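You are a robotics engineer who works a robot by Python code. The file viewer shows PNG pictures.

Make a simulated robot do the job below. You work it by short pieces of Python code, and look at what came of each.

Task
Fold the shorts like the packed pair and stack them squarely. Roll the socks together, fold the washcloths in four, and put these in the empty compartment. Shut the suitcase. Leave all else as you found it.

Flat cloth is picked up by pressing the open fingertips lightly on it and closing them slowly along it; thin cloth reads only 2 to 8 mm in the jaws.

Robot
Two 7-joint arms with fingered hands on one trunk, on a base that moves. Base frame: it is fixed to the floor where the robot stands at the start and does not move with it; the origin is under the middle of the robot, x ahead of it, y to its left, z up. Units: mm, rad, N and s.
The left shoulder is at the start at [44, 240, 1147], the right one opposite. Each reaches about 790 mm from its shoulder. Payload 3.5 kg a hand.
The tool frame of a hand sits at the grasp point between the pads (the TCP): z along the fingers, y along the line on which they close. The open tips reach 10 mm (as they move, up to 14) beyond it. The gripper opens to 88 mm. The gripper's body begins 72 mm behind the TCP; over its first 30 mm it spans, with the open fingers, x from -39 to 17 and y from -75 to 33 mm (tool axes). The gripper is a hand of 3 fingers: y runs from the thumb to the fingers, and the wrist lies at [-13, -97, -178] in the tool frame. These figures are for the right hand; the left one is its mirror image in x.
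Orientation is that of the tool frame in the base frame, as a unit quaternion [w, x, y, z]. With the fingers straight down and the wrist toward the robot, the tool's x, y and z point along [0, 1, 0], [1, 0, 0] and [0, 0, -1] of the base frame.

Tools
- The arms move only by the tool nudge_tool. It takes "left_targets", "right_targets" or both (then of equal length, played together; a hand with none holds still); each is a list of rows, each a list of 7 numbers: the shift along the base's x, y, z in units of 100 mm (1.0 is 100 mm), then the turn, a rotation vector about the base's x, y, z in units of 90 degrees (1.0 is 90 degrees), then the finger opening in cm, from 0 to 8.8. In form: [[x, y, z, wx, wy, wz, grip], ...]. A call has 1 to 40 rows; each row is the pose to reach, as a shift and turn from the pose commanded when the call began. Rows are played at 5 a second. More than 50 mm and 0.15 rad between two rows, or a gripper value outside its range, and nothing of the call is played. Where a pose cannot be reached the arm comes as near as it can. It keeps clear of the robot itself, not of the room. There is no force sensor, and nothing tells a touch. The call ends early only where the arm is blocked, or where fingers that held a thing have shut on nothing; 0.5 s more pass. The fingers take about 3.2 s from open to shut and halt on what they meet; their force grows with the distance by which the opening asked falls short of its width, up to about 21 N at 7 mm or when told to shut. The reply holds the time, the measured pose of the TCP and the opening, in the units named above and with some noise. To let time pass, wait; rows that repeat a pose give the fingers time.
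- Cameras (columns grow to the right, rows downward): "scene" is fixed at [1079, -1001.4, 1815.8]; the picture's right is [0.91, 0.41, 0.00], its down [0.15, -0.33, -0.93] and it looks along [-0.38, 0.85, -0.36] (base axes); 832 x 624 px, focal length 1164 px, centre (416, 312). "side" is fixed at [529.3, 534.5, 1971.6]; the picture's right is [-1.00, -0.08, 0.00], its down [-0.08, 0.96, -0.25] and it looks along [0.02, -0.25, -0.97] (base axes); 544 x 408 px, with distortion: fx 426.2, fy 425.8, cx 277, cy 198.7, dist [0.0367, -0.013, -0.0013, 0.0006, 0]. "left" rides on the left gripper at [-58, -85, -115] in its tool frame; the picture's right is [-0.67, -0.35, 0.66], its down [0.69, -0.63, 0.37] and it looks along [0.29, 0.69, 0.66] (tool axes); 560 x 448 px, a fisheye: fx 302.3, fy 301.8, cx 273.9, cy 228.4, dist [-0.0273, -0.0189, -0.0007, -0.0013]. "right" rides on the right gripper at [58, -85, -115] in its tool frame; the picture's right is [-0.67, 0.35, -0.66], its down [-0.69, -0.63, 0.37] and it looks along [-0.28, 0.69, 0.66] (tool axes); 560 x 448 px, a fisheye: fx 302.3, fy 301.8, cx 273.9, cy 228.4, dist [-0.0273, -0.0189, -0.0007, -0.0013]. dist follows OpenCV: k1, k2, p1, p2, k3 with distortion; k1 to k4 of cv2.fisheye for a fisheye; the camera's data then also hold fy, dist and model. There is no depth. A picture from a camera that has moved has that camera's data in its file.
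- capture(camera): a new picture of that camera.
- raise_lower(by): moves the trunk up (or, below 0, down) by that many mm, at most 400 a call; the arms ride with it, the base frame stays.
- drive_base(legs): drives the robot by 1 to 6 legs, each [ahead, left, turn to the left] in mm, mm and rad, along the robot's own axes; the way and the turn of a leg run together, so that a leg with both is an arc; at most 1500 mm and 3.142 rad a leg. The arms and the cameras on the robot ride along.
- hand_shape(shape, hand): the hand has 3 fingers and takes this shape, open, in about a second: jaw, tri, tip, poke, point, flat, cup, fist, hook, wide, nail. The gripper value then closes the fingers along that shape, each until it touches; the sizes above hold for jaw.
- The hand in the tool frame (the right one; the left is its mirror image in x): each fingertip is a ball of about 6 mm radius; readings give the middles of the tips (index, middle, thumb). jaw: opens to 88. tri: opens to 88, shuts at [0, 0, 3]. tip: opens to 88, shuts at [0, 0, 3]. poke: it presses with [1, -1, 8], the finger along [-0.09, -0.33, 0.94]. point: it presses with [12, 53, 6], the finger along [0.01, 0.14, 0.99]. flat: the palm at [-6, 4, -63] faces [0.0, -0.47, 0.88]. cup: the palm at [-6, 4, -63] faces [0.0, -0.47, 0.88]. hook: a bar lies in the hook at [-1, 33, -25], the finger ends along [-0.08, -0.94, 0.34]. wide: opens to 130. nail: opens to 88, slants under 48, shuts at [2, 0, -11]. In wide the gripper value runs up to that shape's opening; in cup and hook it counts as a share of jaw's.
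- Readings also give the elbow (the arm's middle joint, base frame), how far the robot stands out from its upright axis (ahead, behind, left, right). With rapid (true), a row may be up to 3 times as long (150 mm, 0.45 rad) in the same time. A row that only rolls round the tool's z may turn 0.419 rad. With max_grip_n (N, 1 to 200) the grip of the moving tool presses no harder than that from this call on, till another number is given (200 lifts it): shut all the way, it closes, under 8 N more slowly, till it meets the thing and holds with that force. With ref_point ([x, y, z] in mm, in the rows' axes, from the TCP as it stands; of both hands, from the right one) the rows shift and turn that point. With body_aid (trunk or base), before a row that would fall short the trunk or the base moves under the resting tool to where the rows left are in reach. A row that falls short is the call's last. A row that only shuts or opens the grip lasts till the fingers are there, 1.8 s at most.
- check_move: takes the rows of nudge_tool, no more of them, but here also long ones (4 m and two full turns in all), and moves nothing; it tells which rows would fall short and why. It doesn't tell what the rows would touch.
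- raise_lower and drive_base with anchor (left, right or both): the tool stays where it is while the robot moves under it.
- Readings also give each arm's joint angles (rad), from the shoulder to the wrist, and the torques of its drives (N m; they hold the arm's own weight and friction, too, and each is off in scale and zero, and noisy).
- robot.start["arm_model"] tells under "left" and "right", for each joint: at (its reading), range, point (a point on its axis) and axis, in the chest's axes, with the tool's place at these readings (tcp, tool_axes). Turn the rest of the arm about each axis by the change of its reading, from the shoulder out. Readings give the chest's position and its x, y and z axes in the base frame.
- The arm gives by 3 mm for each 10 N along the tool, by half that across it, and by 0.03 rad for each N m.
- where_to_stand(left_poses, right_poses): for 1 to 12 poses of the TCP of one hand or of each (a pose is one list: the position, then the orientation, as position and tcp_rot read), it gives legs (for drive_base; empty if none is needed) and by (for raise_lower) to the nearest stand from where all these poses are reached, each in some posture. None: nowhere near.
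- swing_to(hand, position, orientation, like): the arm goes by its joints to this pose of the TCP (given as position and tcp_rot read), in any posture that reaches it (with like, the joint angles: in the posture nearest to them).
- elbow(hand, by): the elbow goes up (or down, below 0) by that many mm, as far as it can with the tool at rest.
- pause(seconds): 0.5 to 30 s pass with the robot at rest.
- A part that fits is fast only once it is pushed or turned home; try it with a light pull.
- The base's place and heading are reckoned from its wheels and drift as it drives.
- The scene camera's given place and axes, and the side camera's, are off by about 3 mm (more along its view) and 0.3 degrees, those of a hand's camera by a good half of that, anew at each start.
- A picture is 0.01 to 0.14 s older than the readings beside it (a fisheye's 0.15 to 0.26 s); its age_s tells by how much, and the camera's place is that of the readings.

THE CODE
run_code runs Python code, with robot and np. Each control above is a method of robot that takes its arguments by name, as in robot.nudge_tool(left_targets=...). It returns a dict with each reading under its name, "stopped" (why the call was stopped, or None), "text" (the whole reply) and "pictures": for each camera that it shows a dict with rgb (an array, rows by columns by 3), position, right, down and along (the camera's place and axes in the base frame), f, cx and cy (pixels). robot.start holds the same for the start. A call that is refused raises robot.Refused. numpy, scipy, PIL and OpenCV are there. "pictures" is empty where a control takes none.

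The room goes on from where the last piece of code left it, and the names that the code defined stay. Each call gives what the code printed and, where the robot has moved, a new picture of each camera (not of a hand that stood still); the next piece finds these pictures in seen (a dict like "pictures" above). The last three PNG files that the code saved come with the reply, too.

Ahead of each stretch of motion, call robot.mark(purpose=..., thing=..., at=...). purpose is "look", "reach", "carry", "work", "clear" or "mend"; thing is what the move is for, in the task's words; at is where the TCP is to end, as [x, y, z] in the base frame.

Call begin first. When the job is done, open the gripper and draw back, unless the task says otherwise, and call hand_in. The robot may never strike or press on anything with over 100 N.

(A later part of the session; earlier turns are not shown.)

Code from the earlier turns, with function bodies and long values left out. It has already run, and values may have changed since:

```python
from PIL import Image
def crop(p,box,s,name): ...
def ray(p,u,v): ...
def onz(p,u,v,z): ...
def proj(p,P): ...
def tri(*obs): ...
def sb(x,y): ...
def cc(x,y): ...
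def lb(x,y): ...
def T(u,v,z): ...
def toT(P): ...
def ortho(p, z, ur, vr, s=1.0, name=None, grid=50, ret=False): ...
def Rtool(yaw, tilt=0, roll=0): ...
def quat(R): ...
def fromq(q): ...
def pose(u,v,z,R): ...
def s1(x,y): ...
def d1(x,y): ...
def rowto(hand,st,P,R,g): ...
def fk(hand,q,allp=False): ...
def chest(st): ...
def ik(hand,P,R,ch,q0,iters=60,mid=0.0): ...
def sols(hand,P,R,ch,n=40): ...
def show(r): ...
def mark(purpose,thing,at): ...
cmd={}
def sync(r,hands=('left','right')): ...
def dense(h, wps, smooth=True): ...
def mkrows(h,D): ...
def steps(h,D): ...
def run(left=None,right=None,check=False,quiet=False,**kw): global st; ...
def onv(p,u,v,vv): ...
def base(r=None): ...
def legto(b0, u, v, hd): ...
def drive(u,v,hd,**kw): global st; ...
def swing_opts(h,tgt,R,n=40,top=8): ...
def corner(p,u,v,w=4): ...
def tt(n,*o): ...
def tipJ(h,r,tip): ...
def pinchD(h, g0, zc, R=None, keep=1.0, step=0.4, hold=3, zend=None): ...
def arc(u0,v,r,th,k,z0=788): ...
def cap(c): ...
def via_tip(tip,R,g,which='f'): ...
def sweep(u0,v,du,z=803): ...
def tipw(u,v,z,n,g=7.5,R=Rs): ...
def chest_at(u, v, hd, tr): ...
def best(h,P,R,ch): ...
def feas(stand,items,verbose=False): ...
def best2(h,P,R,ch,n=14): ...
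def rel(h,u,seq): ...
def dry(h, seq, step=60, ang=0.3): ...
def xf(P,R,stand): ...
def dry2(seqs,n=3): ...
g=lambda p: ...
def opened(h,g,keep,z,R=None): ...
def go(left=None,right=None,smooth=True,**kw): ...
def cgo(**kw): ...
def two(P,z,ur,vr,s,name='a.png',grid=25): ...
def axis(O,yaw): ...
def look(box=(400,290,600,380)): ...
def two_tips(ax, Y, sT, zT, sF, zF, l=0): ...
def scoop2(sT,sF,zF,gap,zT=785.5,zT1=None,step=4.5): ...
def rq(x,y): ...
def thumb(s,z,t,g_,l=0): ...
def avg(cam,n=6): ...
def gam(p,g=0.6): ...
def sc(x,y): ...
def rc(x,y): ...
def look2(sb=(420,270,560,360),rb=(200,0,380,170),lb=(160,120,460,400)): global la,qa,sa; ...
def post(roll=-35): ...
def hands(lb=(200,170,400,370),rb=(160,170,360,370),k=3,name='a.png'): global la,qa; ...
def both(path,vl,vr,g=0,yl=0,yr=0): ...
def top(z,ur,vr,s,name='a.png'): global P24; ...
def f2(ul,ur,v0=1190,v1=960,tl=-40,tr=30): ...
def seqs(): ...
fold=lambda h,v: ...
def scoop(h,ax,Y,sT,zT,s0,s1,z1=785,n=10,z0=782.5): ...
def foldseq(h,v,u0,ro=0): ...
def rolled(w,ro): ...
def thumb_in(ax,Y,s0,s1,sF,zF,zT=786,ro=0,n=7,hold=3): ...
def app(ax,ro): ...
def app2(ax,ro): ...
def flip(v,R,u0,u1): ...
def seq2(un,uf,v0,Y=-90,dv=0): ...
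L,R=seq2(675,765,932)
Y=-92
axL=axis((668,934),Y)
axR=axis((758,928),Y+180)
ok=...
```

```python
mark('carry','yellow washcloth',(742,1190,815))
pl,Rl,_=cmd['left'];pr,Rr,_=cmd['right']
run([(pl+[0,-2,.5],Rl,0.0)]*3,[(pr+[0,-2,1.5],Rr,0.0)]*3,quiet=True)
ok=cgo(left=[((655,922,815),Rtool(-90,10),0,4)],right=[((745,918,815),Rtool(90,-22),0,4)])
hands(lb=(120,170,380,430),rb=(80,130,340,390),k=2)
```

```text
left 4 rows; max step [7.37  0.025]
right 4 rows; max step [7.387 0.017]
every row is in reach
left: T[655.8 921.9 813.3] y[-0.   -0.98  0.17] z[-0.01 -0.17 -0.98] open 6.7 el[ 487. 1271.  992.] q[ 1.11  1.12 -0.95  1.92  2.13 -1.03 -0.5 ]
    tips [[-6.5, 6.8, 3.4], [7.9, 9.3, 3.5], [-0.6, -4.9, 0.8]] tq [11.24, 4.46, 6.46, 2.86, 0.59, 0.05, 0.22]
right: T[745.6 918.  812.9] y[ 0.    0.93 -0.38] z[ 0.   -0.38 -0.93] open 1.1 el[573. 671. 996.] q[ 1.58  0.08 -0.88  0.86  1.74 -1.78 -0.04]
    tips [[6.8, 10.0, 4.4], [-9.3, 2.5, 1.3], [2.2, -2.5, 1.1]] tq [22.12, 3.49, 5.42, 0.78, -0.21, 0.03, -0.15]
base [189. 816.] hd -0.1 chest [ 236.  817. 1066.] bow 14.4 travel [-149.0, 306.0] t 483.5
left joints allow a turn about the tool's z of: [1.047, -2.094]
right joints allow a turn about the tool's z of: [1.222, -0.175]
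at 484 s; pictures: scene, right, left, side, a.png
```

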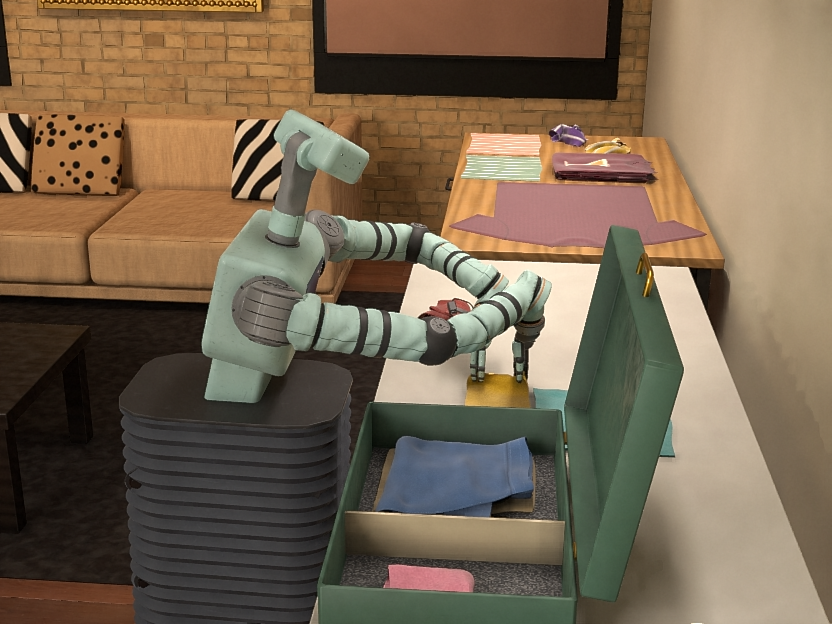

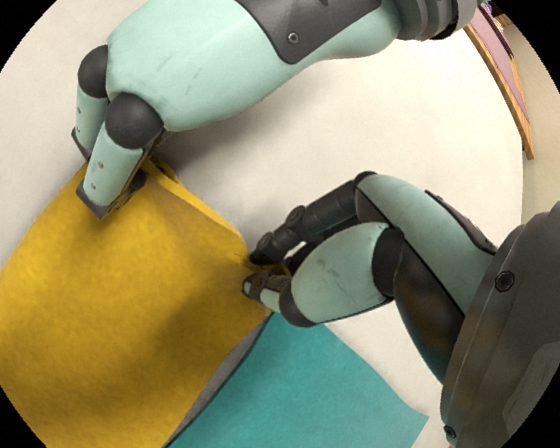

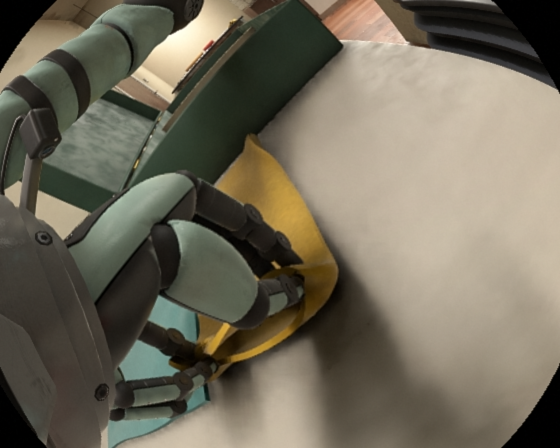

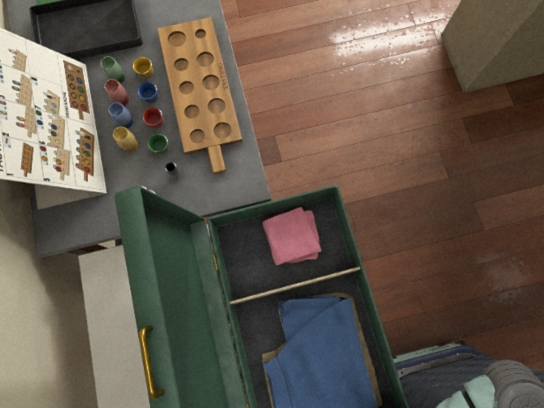

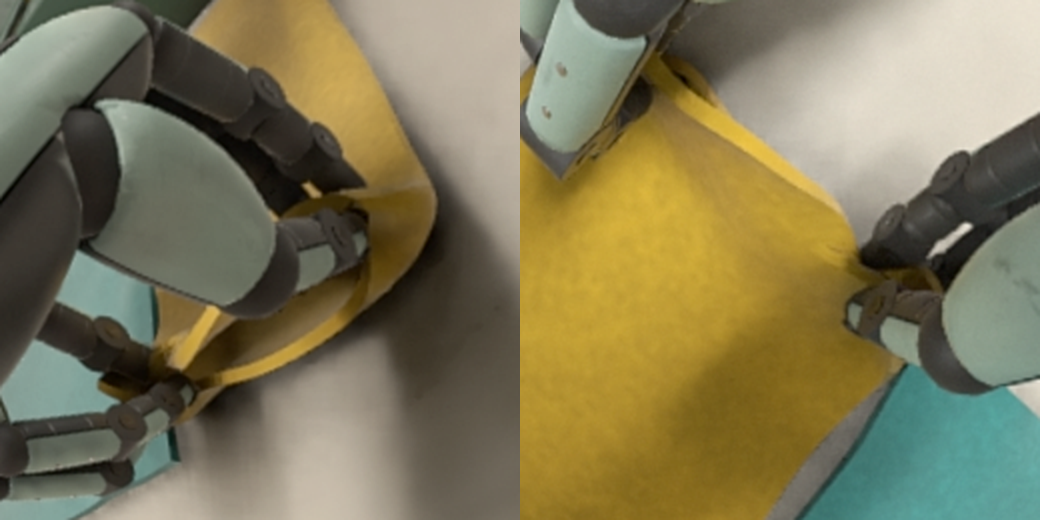

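```python
drive(189,1082,0)
top(785,(580,860),(880,1240),1.9)
crop(gam(avg('scene',4),.8),(440,290,580,410),8,'b.png')
```

```text
leg [ -0.095 266.213   0.002]
left: T[ 656.  1180.2  813. ] y[-0.   -0.98  0.17] z[-0.01 -0.17 -0.98] open 6.5 el[ 488. 1530.  992.] q[ 1.11  1.12 -0.95  1.92  2.13 -1.03 -0.5 ]
    tips [[-6.5, 6.8, 3.4], [7.9, 9.3, 3.5], [-0.6, -4.9, 0.8]] tq [11.41, 4.32, 5.95, 2.93, 0.5, 0.05, 0.27]
right: T[ 745.8 1176.3  812.5] y[ 0.    0.93 -0.37] z[-0.   -0.37 -0.93] open 1.1 el[572. 928. 996.] q[ 1.58  0.08 -0.88  0.86  1.75 -1.78 -0.04]
    tips [[6.8, 10.0, 4.4], [-9.3, 2.5, 1.3], [2.2, -2.5, 1.1]] tq [20.89, 4.53, 5.23, 1.1, -0.25, 0.07, -0.08]
base [ 189. 1075.] hd -0.5 chest [ 236. 1077. 1065.] bow 14.4 travel [-149.0, 306.0] t 485.8
at 486 s; pictures: scene, right, left, side, a.png, b.png
```

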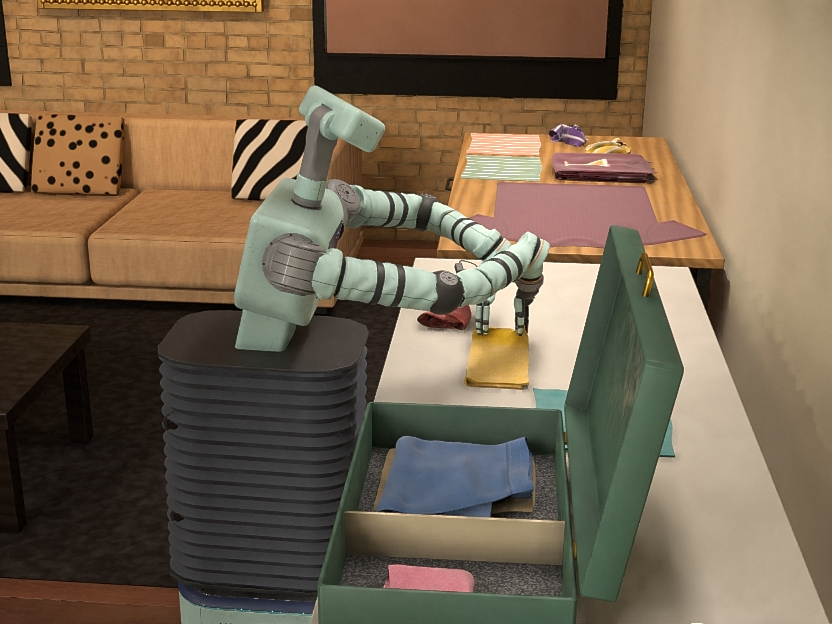

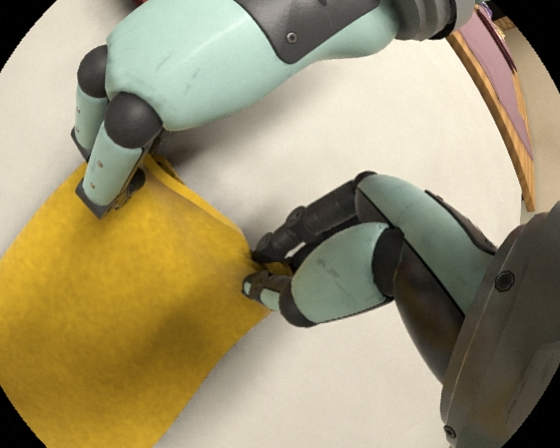

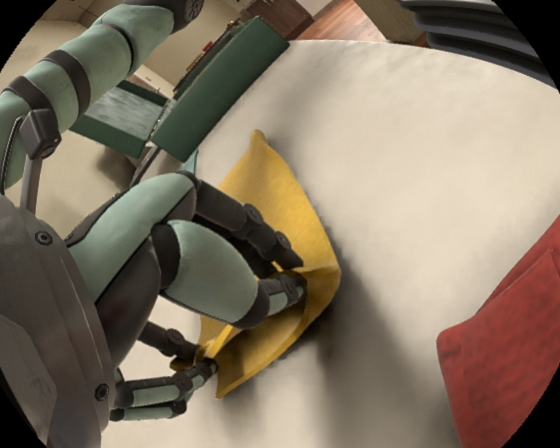

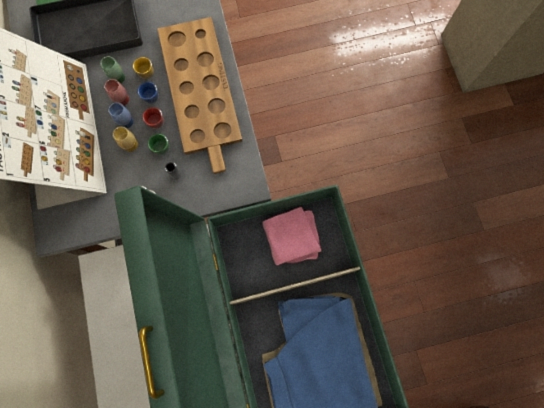

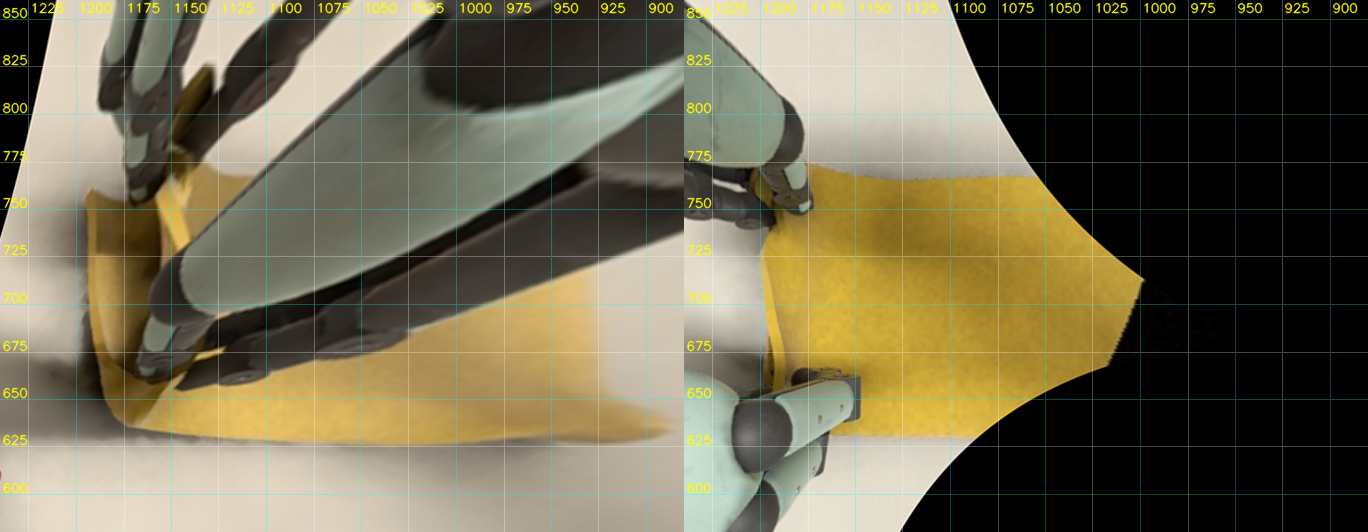

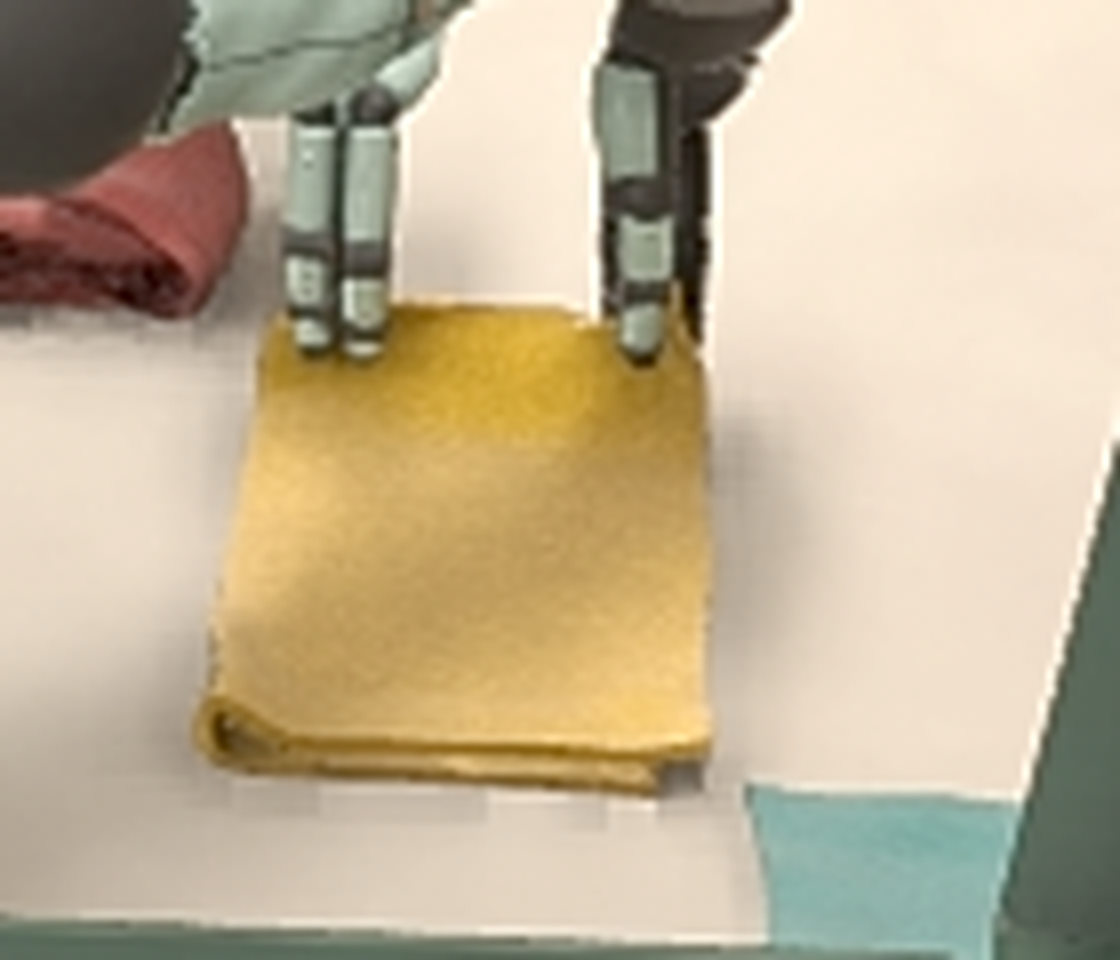

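```python
mark('work','yellow washcloth',(748,954,803))
WL=[((654,1160,842),Rtool(-90,4),0,3),((652,1108,878),Rtool(-90,-8),0,4),((650,1035,880),Rtool(-90,-24),0,4)]
WR=[((746,1157,842),Rtool(90,-16),0,3),((747,1105,880),Rtool(90,-4),0,4),((747,1030,882),Rtool(90,12),0,4)]
cgo(left=WL,right=WR)
top(785,(580,860),(880,1150),2.4)
crop(gam(avg('scene',4),.8),(440,290,580,410),8,'b.png')
```

```text
left 11 rows; max step [24.162  0.07 ]
right 11 rows; max step [24.83  0.07]
every row is in reach
left: T[ 651.8 1033.   880.7] y[ 0.   -0.91 -0.41] z[-0.    0.41 -0.91] open 4.7 el[ 596. 1330. 1101.] q[ 1.84  0.56 -1.35  1.62  2.13 -1.53  0.32]
    tips [[-8.5, 6.2, 3.0], [7.9, 9.3, 3.5], [-1.2, -5.8, 0.6]] tq [13.79, 1.27, 6.69, 2.9, 1.66, 0.48, 0.41]
right: T[ 744.7 1026.9  881.3] y[-0.01  0.98  0.21] z[-0.    0.21 -0.98] open 0.9 el[541. 736. 929.] q[ 1.15  0.59 -0.46  1.5   2.07 -1.68 -0.24]
    tips [[7.6, 10.0, 5.0], [-8.0, 2.5, 1.6], [3.4, -1.0, 1.1]] tq [20.74, 6.05, 8.07, 0.19, -0.69, 0.71, -0.29]
base [ 189. 1075.] hd -0.5 chest [ 236. 1074. 1065.] bow 14.4 travel [-149.0, 306.0] t 488.4
left joints allow a turn about the tool's z of: [1.047, -1.571]
right joints allow a turn about the tool's z of: [1.222, -1.222]
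at 489 s; pictures: scene, right, left, side, a.png, b.png
```

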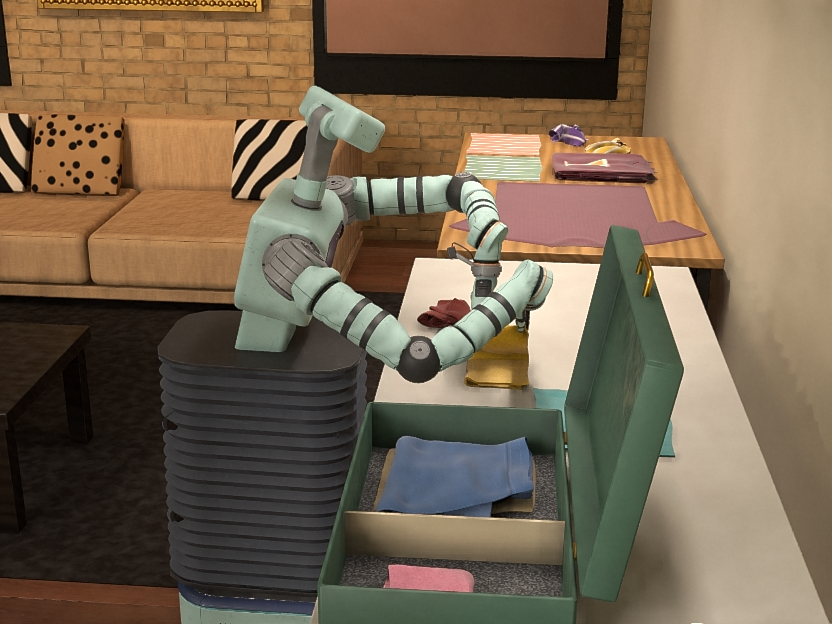

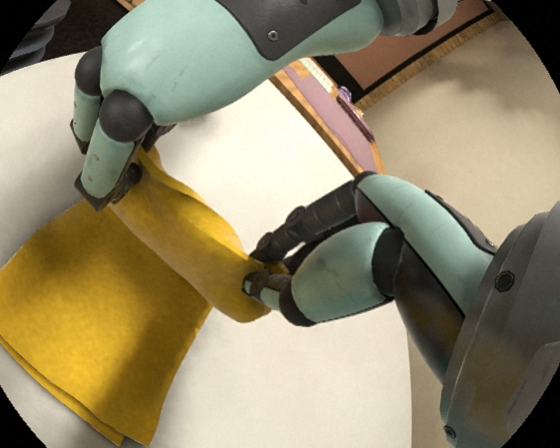

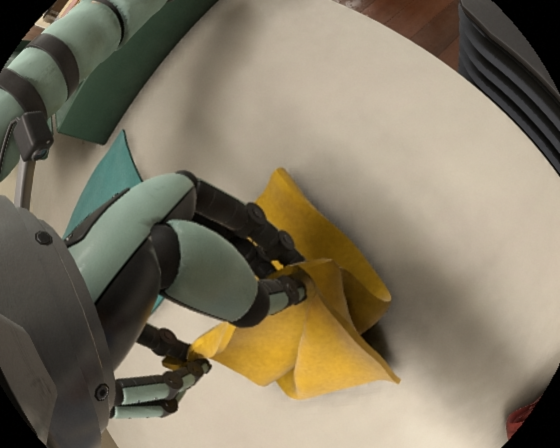

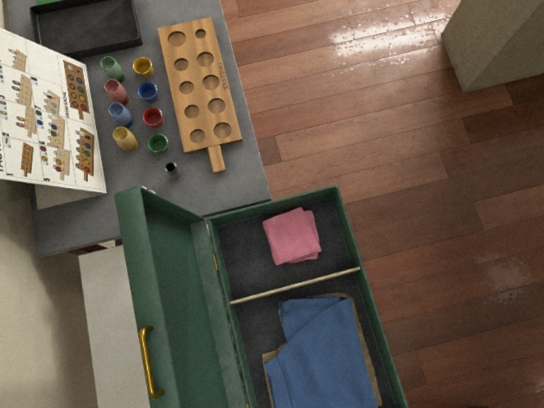

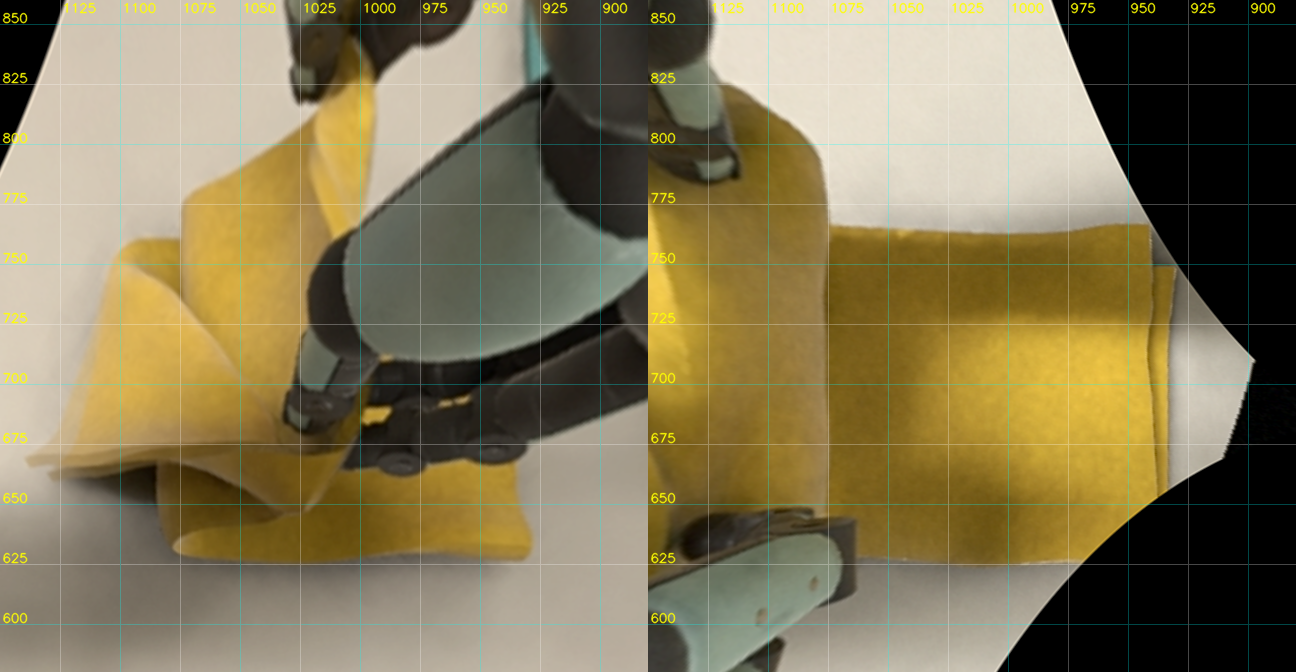

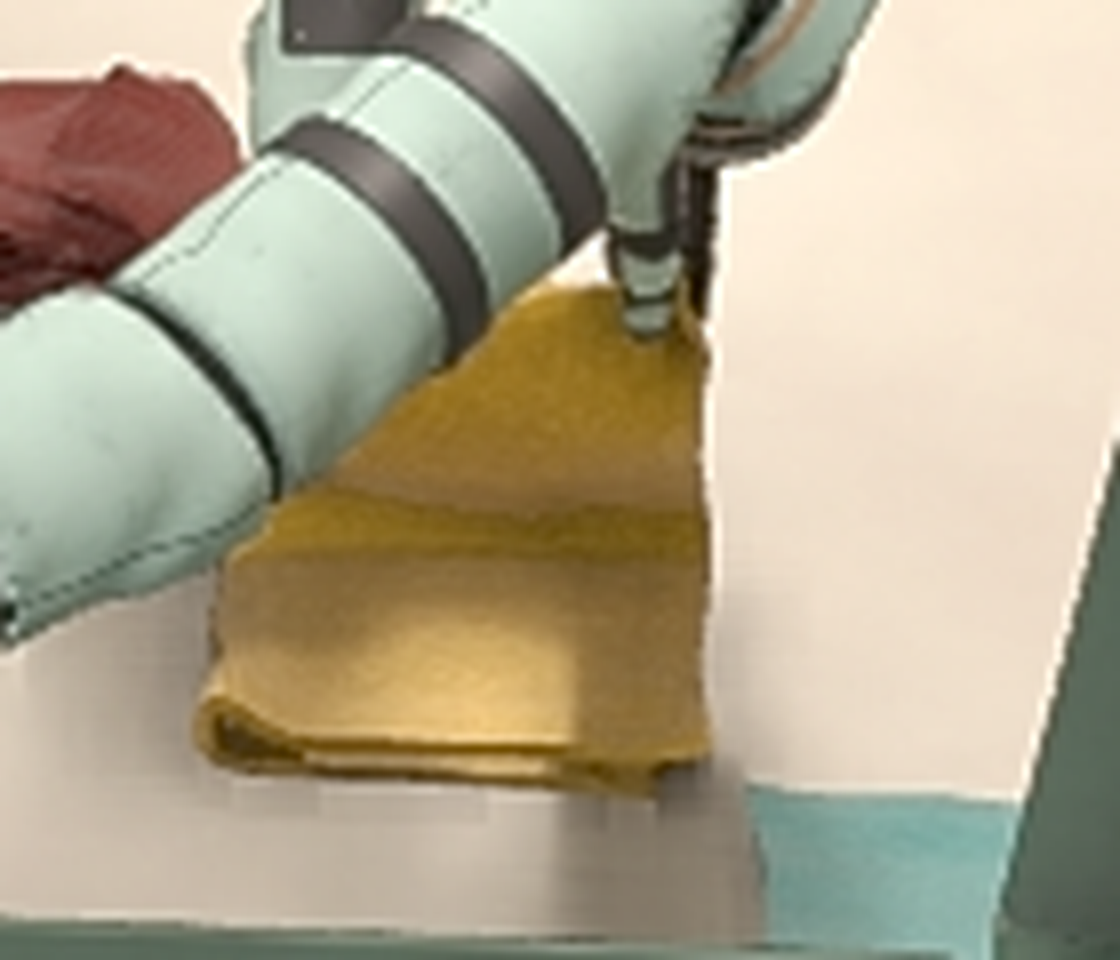

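```python
st=robot.elbow(hand='right',by=150);print(toT(st['right_elbow']).round(),st['stopped'])
WL=[((652,990,856),Rtool(-90,-34),0,3),((652,966,826),Rtool(-90,-41),0,3),((652,960,802),Rtool(-90,-43),0,3)]
WR=[((743,987,856),Rtool(90,19),0,3),((743,961,826),Rtool(90,24),0,3),((743,955,803),Rtool(90,25),0,3)]
cgo(left=WL,right=WR)
top(795,(580,860),(880,1150),2.4)
crop(gam(avg('scene',4),.8),(440,290,580,410),8,'b.png')
```

```text
[ 556.  691. 1076.] None
left 9 rows; max step [21.611  0.058]
right 9 rows; max step [21.167  0.041]
every row is in reach
left: T[652.2 956.6 802.9] y[ 0.   -0.73 -0.68] z[-0.    0.68 -0.73] open 4.5 el[ 566. 1173. 1063.] q[ 1.89  0.02 -1.54  0.97  2.2  -1.73  0.3 ]
    tips [[-8.5, 6.2, 3.0], [7.7, 8.5, 3.1], [-1.0, -6.9, 2.2]] tq [12.79, 2.83, 4.99, -0.08, 0.35, 0.16, 0.11]
right: T[741.5 952.1 802.8] y[-0.    0.9   0.43] z[-0.    0.43 -0.9 ] open 0.9 el[502. 651. 957.] q[ 1.08  0.94 -0.86  1.41  2.58 -1.18 -1.01]
    tips [[7.6, 10.0, 5.0], [-8.0, 2.5, 1.6], [1.9, -1.0, -0.2]] tq [18.42, 6.75, 7.07, 0.2, 0.31, 0.4, -0.04]
base [ 189. 1075.] hd -0.5 chest [ 236. 1073. 1066.] bow 14.3 travel [-149.0, 306.0] t 492.6
left joints allow a turn about the tool's z of: [0.175, -0.524]
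right joints allow a turn about the tool's z of: [0.698, -1.92]
at 493 s; pictures: scene, right, left, side, a.png, b.png
```

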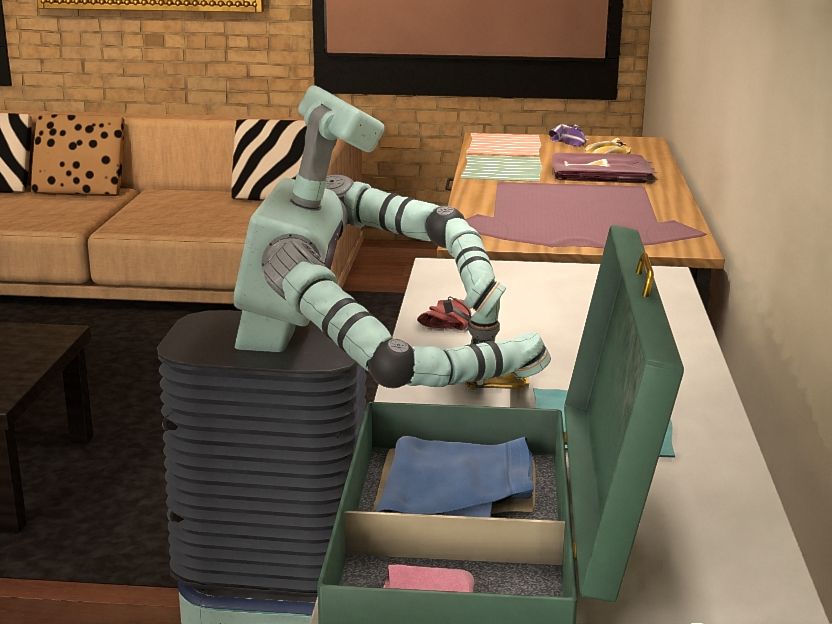

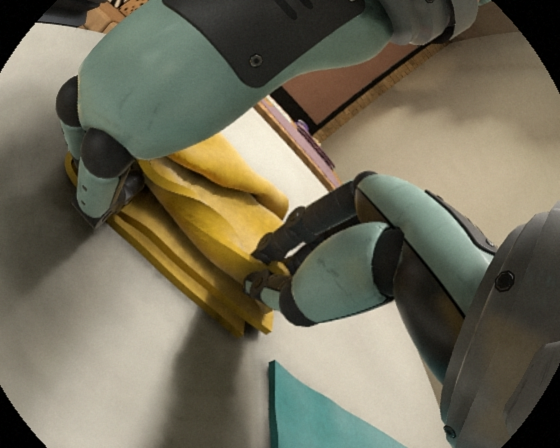

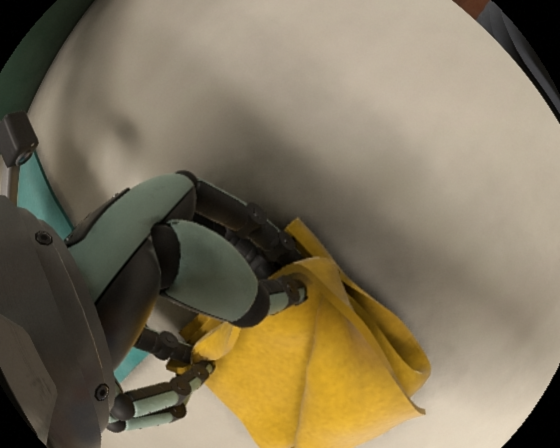

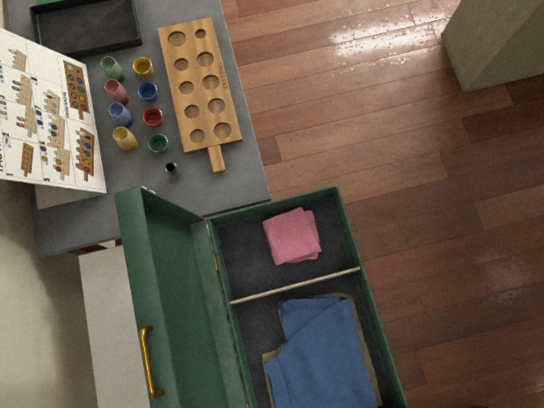

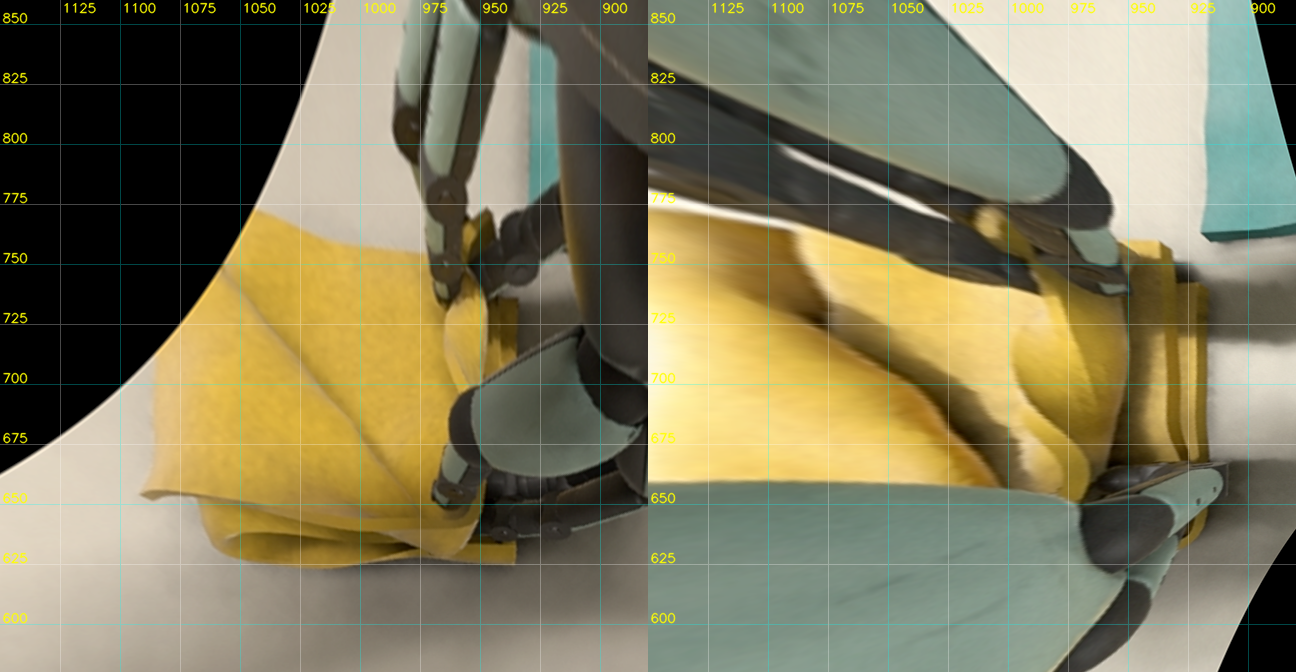

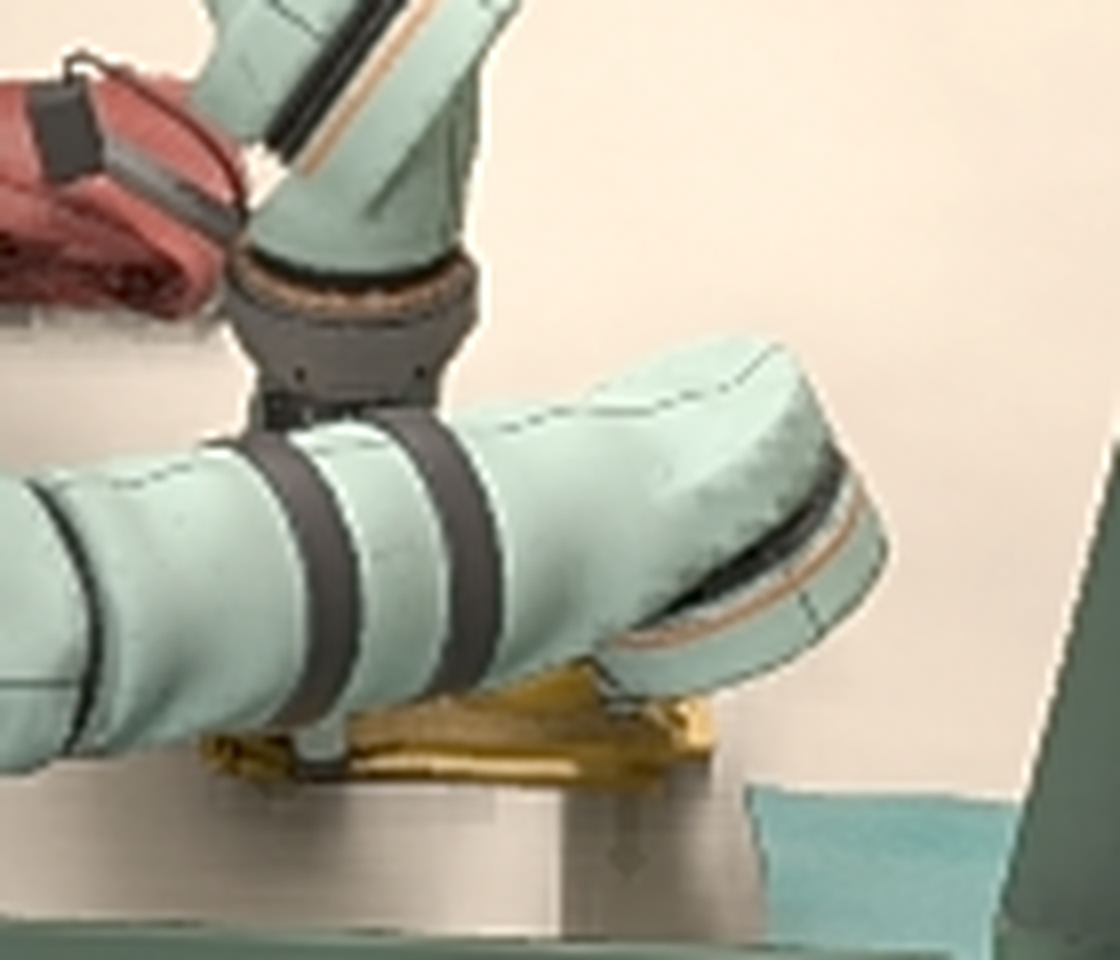

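```python
mark('clear','yellow washcloth',(735,900,890))
d=axis((0,0),-90)
pl=np.array(cmd['left'][0]);pr=np.array(cmd['right'][0])
WL=[(pl+d(1,3),None,1.4,3),(pl+d(6,7),None,2.2,3),(pl+d(26,18),Rtool(-90,-38),2.6,3),(pl+d(22,70),Rtool(-82,-20),3.0,4),((655,1075,872),Rtool(-50,0),3.6,7)]
WR=[(pr+d(5,2),None,1.2,3),(pr+d(12,5),None,2.0,3),(pr+d(32,13),Rtool(90,23),2.4,3),(pr+d(36,70),Rtool(90,10),3.0,4),((770,900,905),Rtool(85,-8),4.0,7)]
cgo(left=WL,right=WR)
top(797,(580,860),(880,1150),2.4)
crop(gam(avg('scene',4),.8),(440,290,580,410),8,'b.png')
```

```text
left 20 rows; max step [28.734  0.094]
right 20 rows; max step [17.795  0.057]
every row is in reach
left: T[ 655.  1073.7  871.8] y[ 0.65 -0.76  0.  ] z[ 0. -0. -1.] open 33.7 el[ 567. 1439. 1095.] q[ 1.72  0.92 -1.4   2.12  1.38 -1.12  1.2 ]
    tips [[-4.8, 22.4, 4.4], [9.6, 22.5, 4.0], [0.0, -23.7, 1.9]] tq [12.77, 3.26, 6.87, 0.0, -0.33, 0.11, 0.06]
right: T[769.9 899.1 905.6] y[ 0.08  0.99 -0.13] z[-0.01 -0.13 -0.99] open 39.1 el[ 537.  662. 1074.] q[ 1.55  1.05 -1.08  1.44  2.37 -1.54 -0.36]
    tips [[4.5, 26.2, 4.0], [-10.7, 25.0, 2.9], [-0.9, -27.2, 2.1]] tq [19.26, 5.51, 7.55, -0.66, 0.26, 0.26, -0.03]
base [ 189. 1075.] hd -0.5 chest [ 236. 1074. 1066.] bow 14.4 travel [-149.0, 306.0] t 497.8
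left joints allow a turn about the tool's z of: [2.094, -1.92]
right joints allow a turn about the tool's z of: [3.142, -0.698]
at 498 s; pictures: scene, right, left, side, a.png, b.png
```

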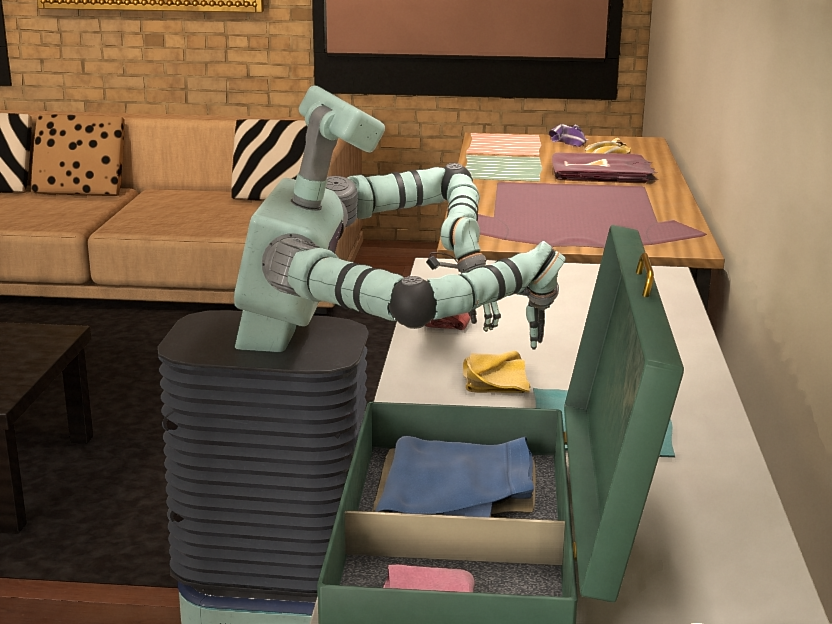

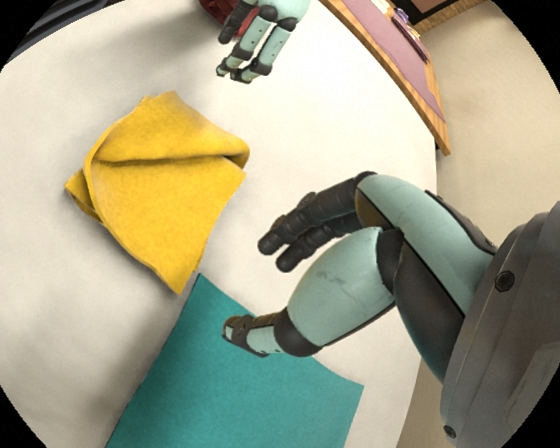

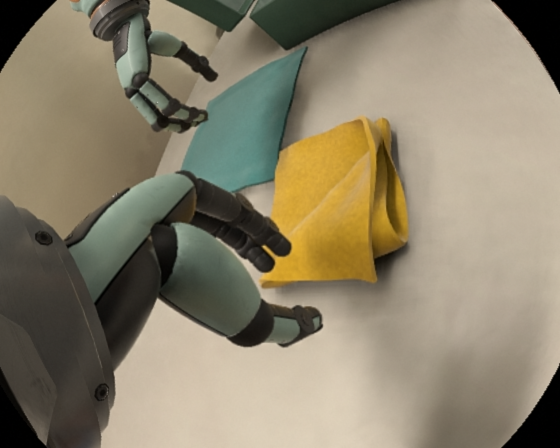

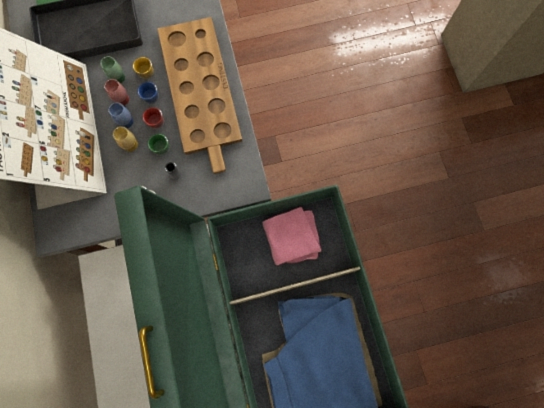

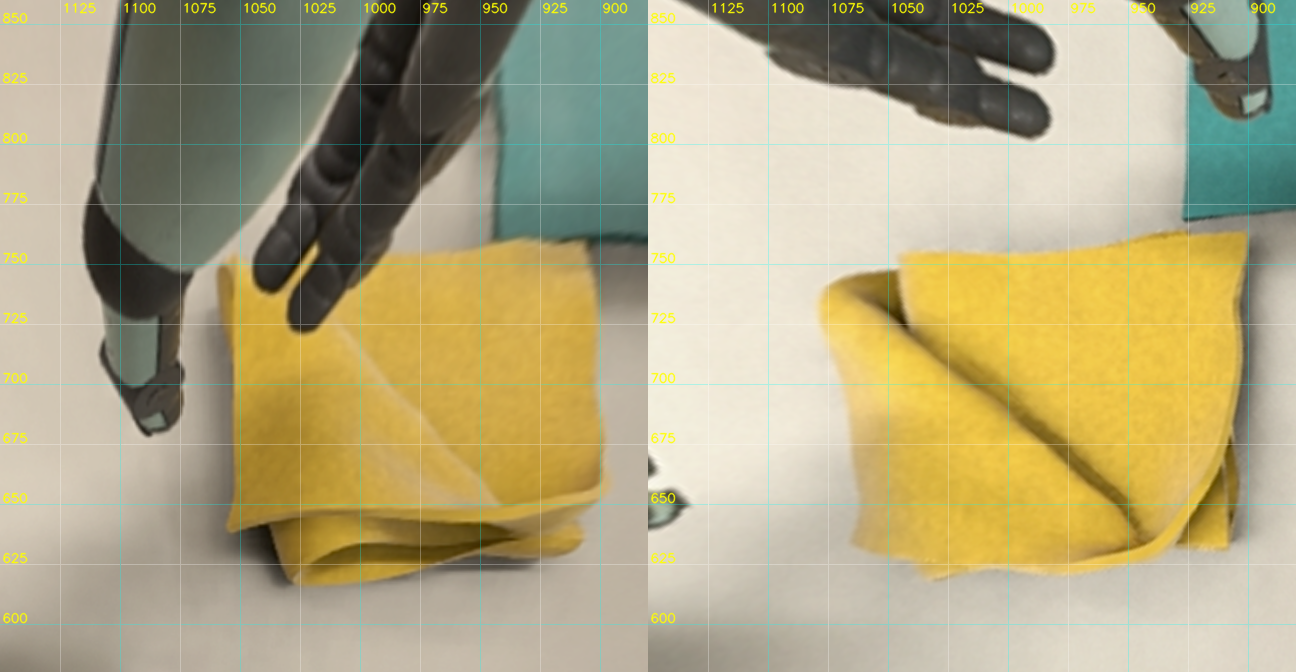

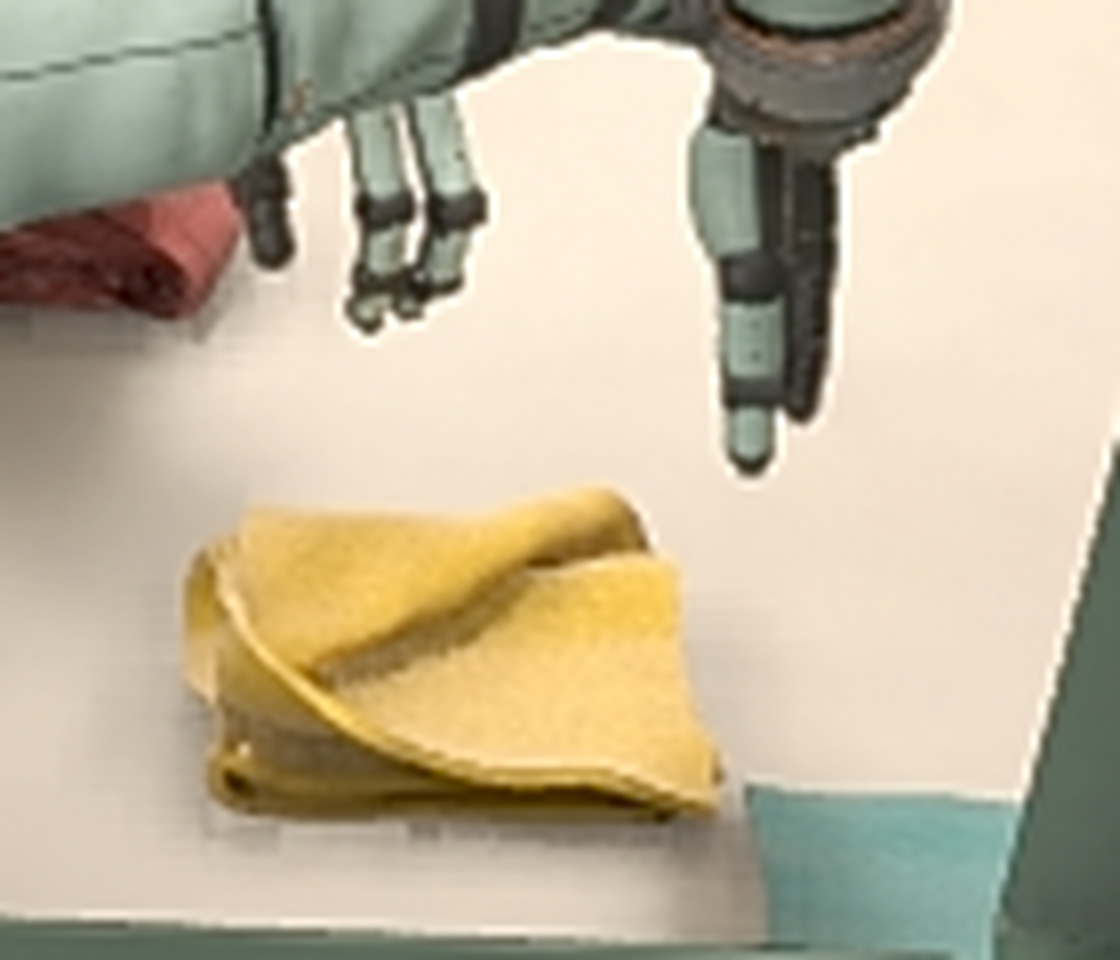

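```python
la=gam(avg('left',3),.8);qa=gam(avg('right',3),.8)
a=Image.fromarray(la['rgb']).crop((250,100,430,310)).resize((720,840),Image.LANCZOS)
b=Image.fromarray(qa['rgb']).crop((60,80,260,310)).resize((800,920),Image.LANCZOS).crop((0,0,800,840))
Image.fromarray(np.hstack([np.array(a),np.array(b)])).save('a.png')
tt('tip',(la,377,282),(qa,174.5,91))
```

```text
tip [ 636.1 1057.8  803.5] [1.2, 1.2] [(377, 282), (174.5, 91)]
at 498 s; pictures: a.png
```

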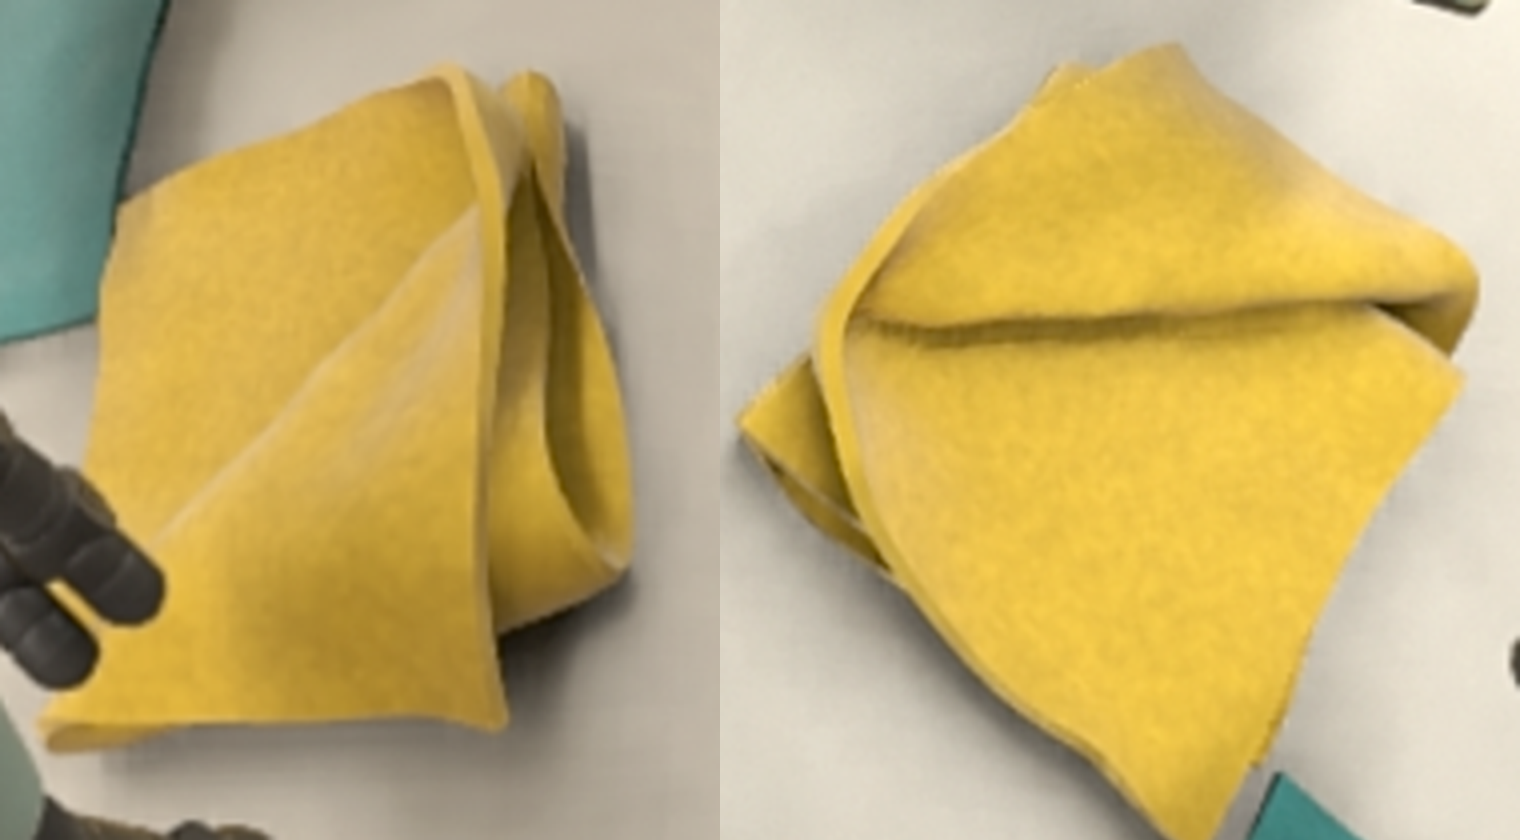

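```python
Y=108;axR=axis((646,1057),Y)
mark('mend','yellow washcloth',axR(-24,810))
ok=cgo(left=[((600,1190,915),Rtool(-35,-10),3.3,7),(None,None,None,7)],
       right=[((720,975,895),Rtool(95,-16),3.7,4),two_tips(axR,Y,-30,858,13,833)+(5,),two_tips(axR,Y,-30,815,13,791)+(5,)])
if ok:
    D=dense('right',[two_tips(axR,Y,-30,815,-10,794)+(5,),two_tips(axR,Y,-30,815,-18,803)+(3,)],smooth=False)
    D+=[(D[-1][0]+[0,0,1],D[-1][1],0.0)]*3
    run(None,D)
qa=gam(avg('right',1),.8);crop(qa,(120,130,400,400),3.5,'a.png')
crop(gam(avg('scene',4),.8),(440,290,580,410),8,'b.png')
```

```text
left 14 rows; max step [28.632  0.045]
right 14 rows; max step [29.822  0.067]
every row is in reach
left: T[ 600.8 1188.8  915.5] y[ 0.81 -0.57 -0.17] z[-0.14  0.1  -0.98] open 33.8 el[ 501. 1515. 1155.] q[ 1.86  1.29 -1.42  2.4   1.72 -1.32  1.38]
    tips [[-4.6, 20.9, 2.5], [9.5, 21.6, 4.6], [0.0, -23.7, 1.9]] tq [10.31, 1.72, 5.79, -1.77, -0.25, 0.06, 0.07]
right: T[ 647.7 1049.8  805.8] y[-0.27  0.83 -0.49] z[ 0.15 -0.47 -0.87] open 36.7 el[ 588.  779. 1054.] q[ 1.66  0.64 -1.39  1.73  2.01 -1.56  0.  ]
    tips [[4.7, 23.2, 3.8], [-10.4, 24.7, 3.1], [0.0, -24.4, 2.4]] tq [18.13, 4.25, 7.36, -0.44, 0.07, 0.13, -0.08]
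base [ 189. 1075.] hd -0.5 chest [ 236. 1075. 1066.] bow 14.3 travel [-149.0, 306.0] t 501.5
left joints allow a turn about the tool's z of: [1.745, -1.396]
right joints allow a turn about the tool's z of: [2.094, -1.222]
left: T[ 600.6 1188.9  915.5] y[ 0.81 -0.57 -0.17] z[-0.14  0.1  -0.98] open 33.8 el[ 501. 1515. 1155.] q[ 1.86  1.29 -1.42  2.4   1.72 -1.32  1.38]
    tips [[-4.6, 20.9, 2.5], [9.5, 21.6, 4.6], [0.0, -23.7, 1.9]] tq [10.3, 1.96, 5.83, -1.95, -0.22, 0.0, 0.08]
right: T[ 652.4 1035.3  812.7] y[-0.22  0.67 -0.71] z[ 0.22 -0.67 -0.71] open 4.3 el[ 595.  819. 1083.] q[ 1.81  0.54 -1.54  1.68  2.07 -1.73  0.15]
    tips [[5.7, 3.2, 1.5], [-9.0, 8.1, 1.9], [-1.3, 0.0, -1.3]] tq [19.09, 3.83, 6.98, -0.85, 0.03, -0.07, -0.04]
base [ 189. 1075.] hd -0.5 chest [ 235. 1075. 1066.] bow 14.3 travel [-149.0, 306.0] t 504.1
right joints allow a turn about the tool's z of: [1.92, -1.047]
at 504 s; pictures: scene, right, left, side, a.png, b.png
```

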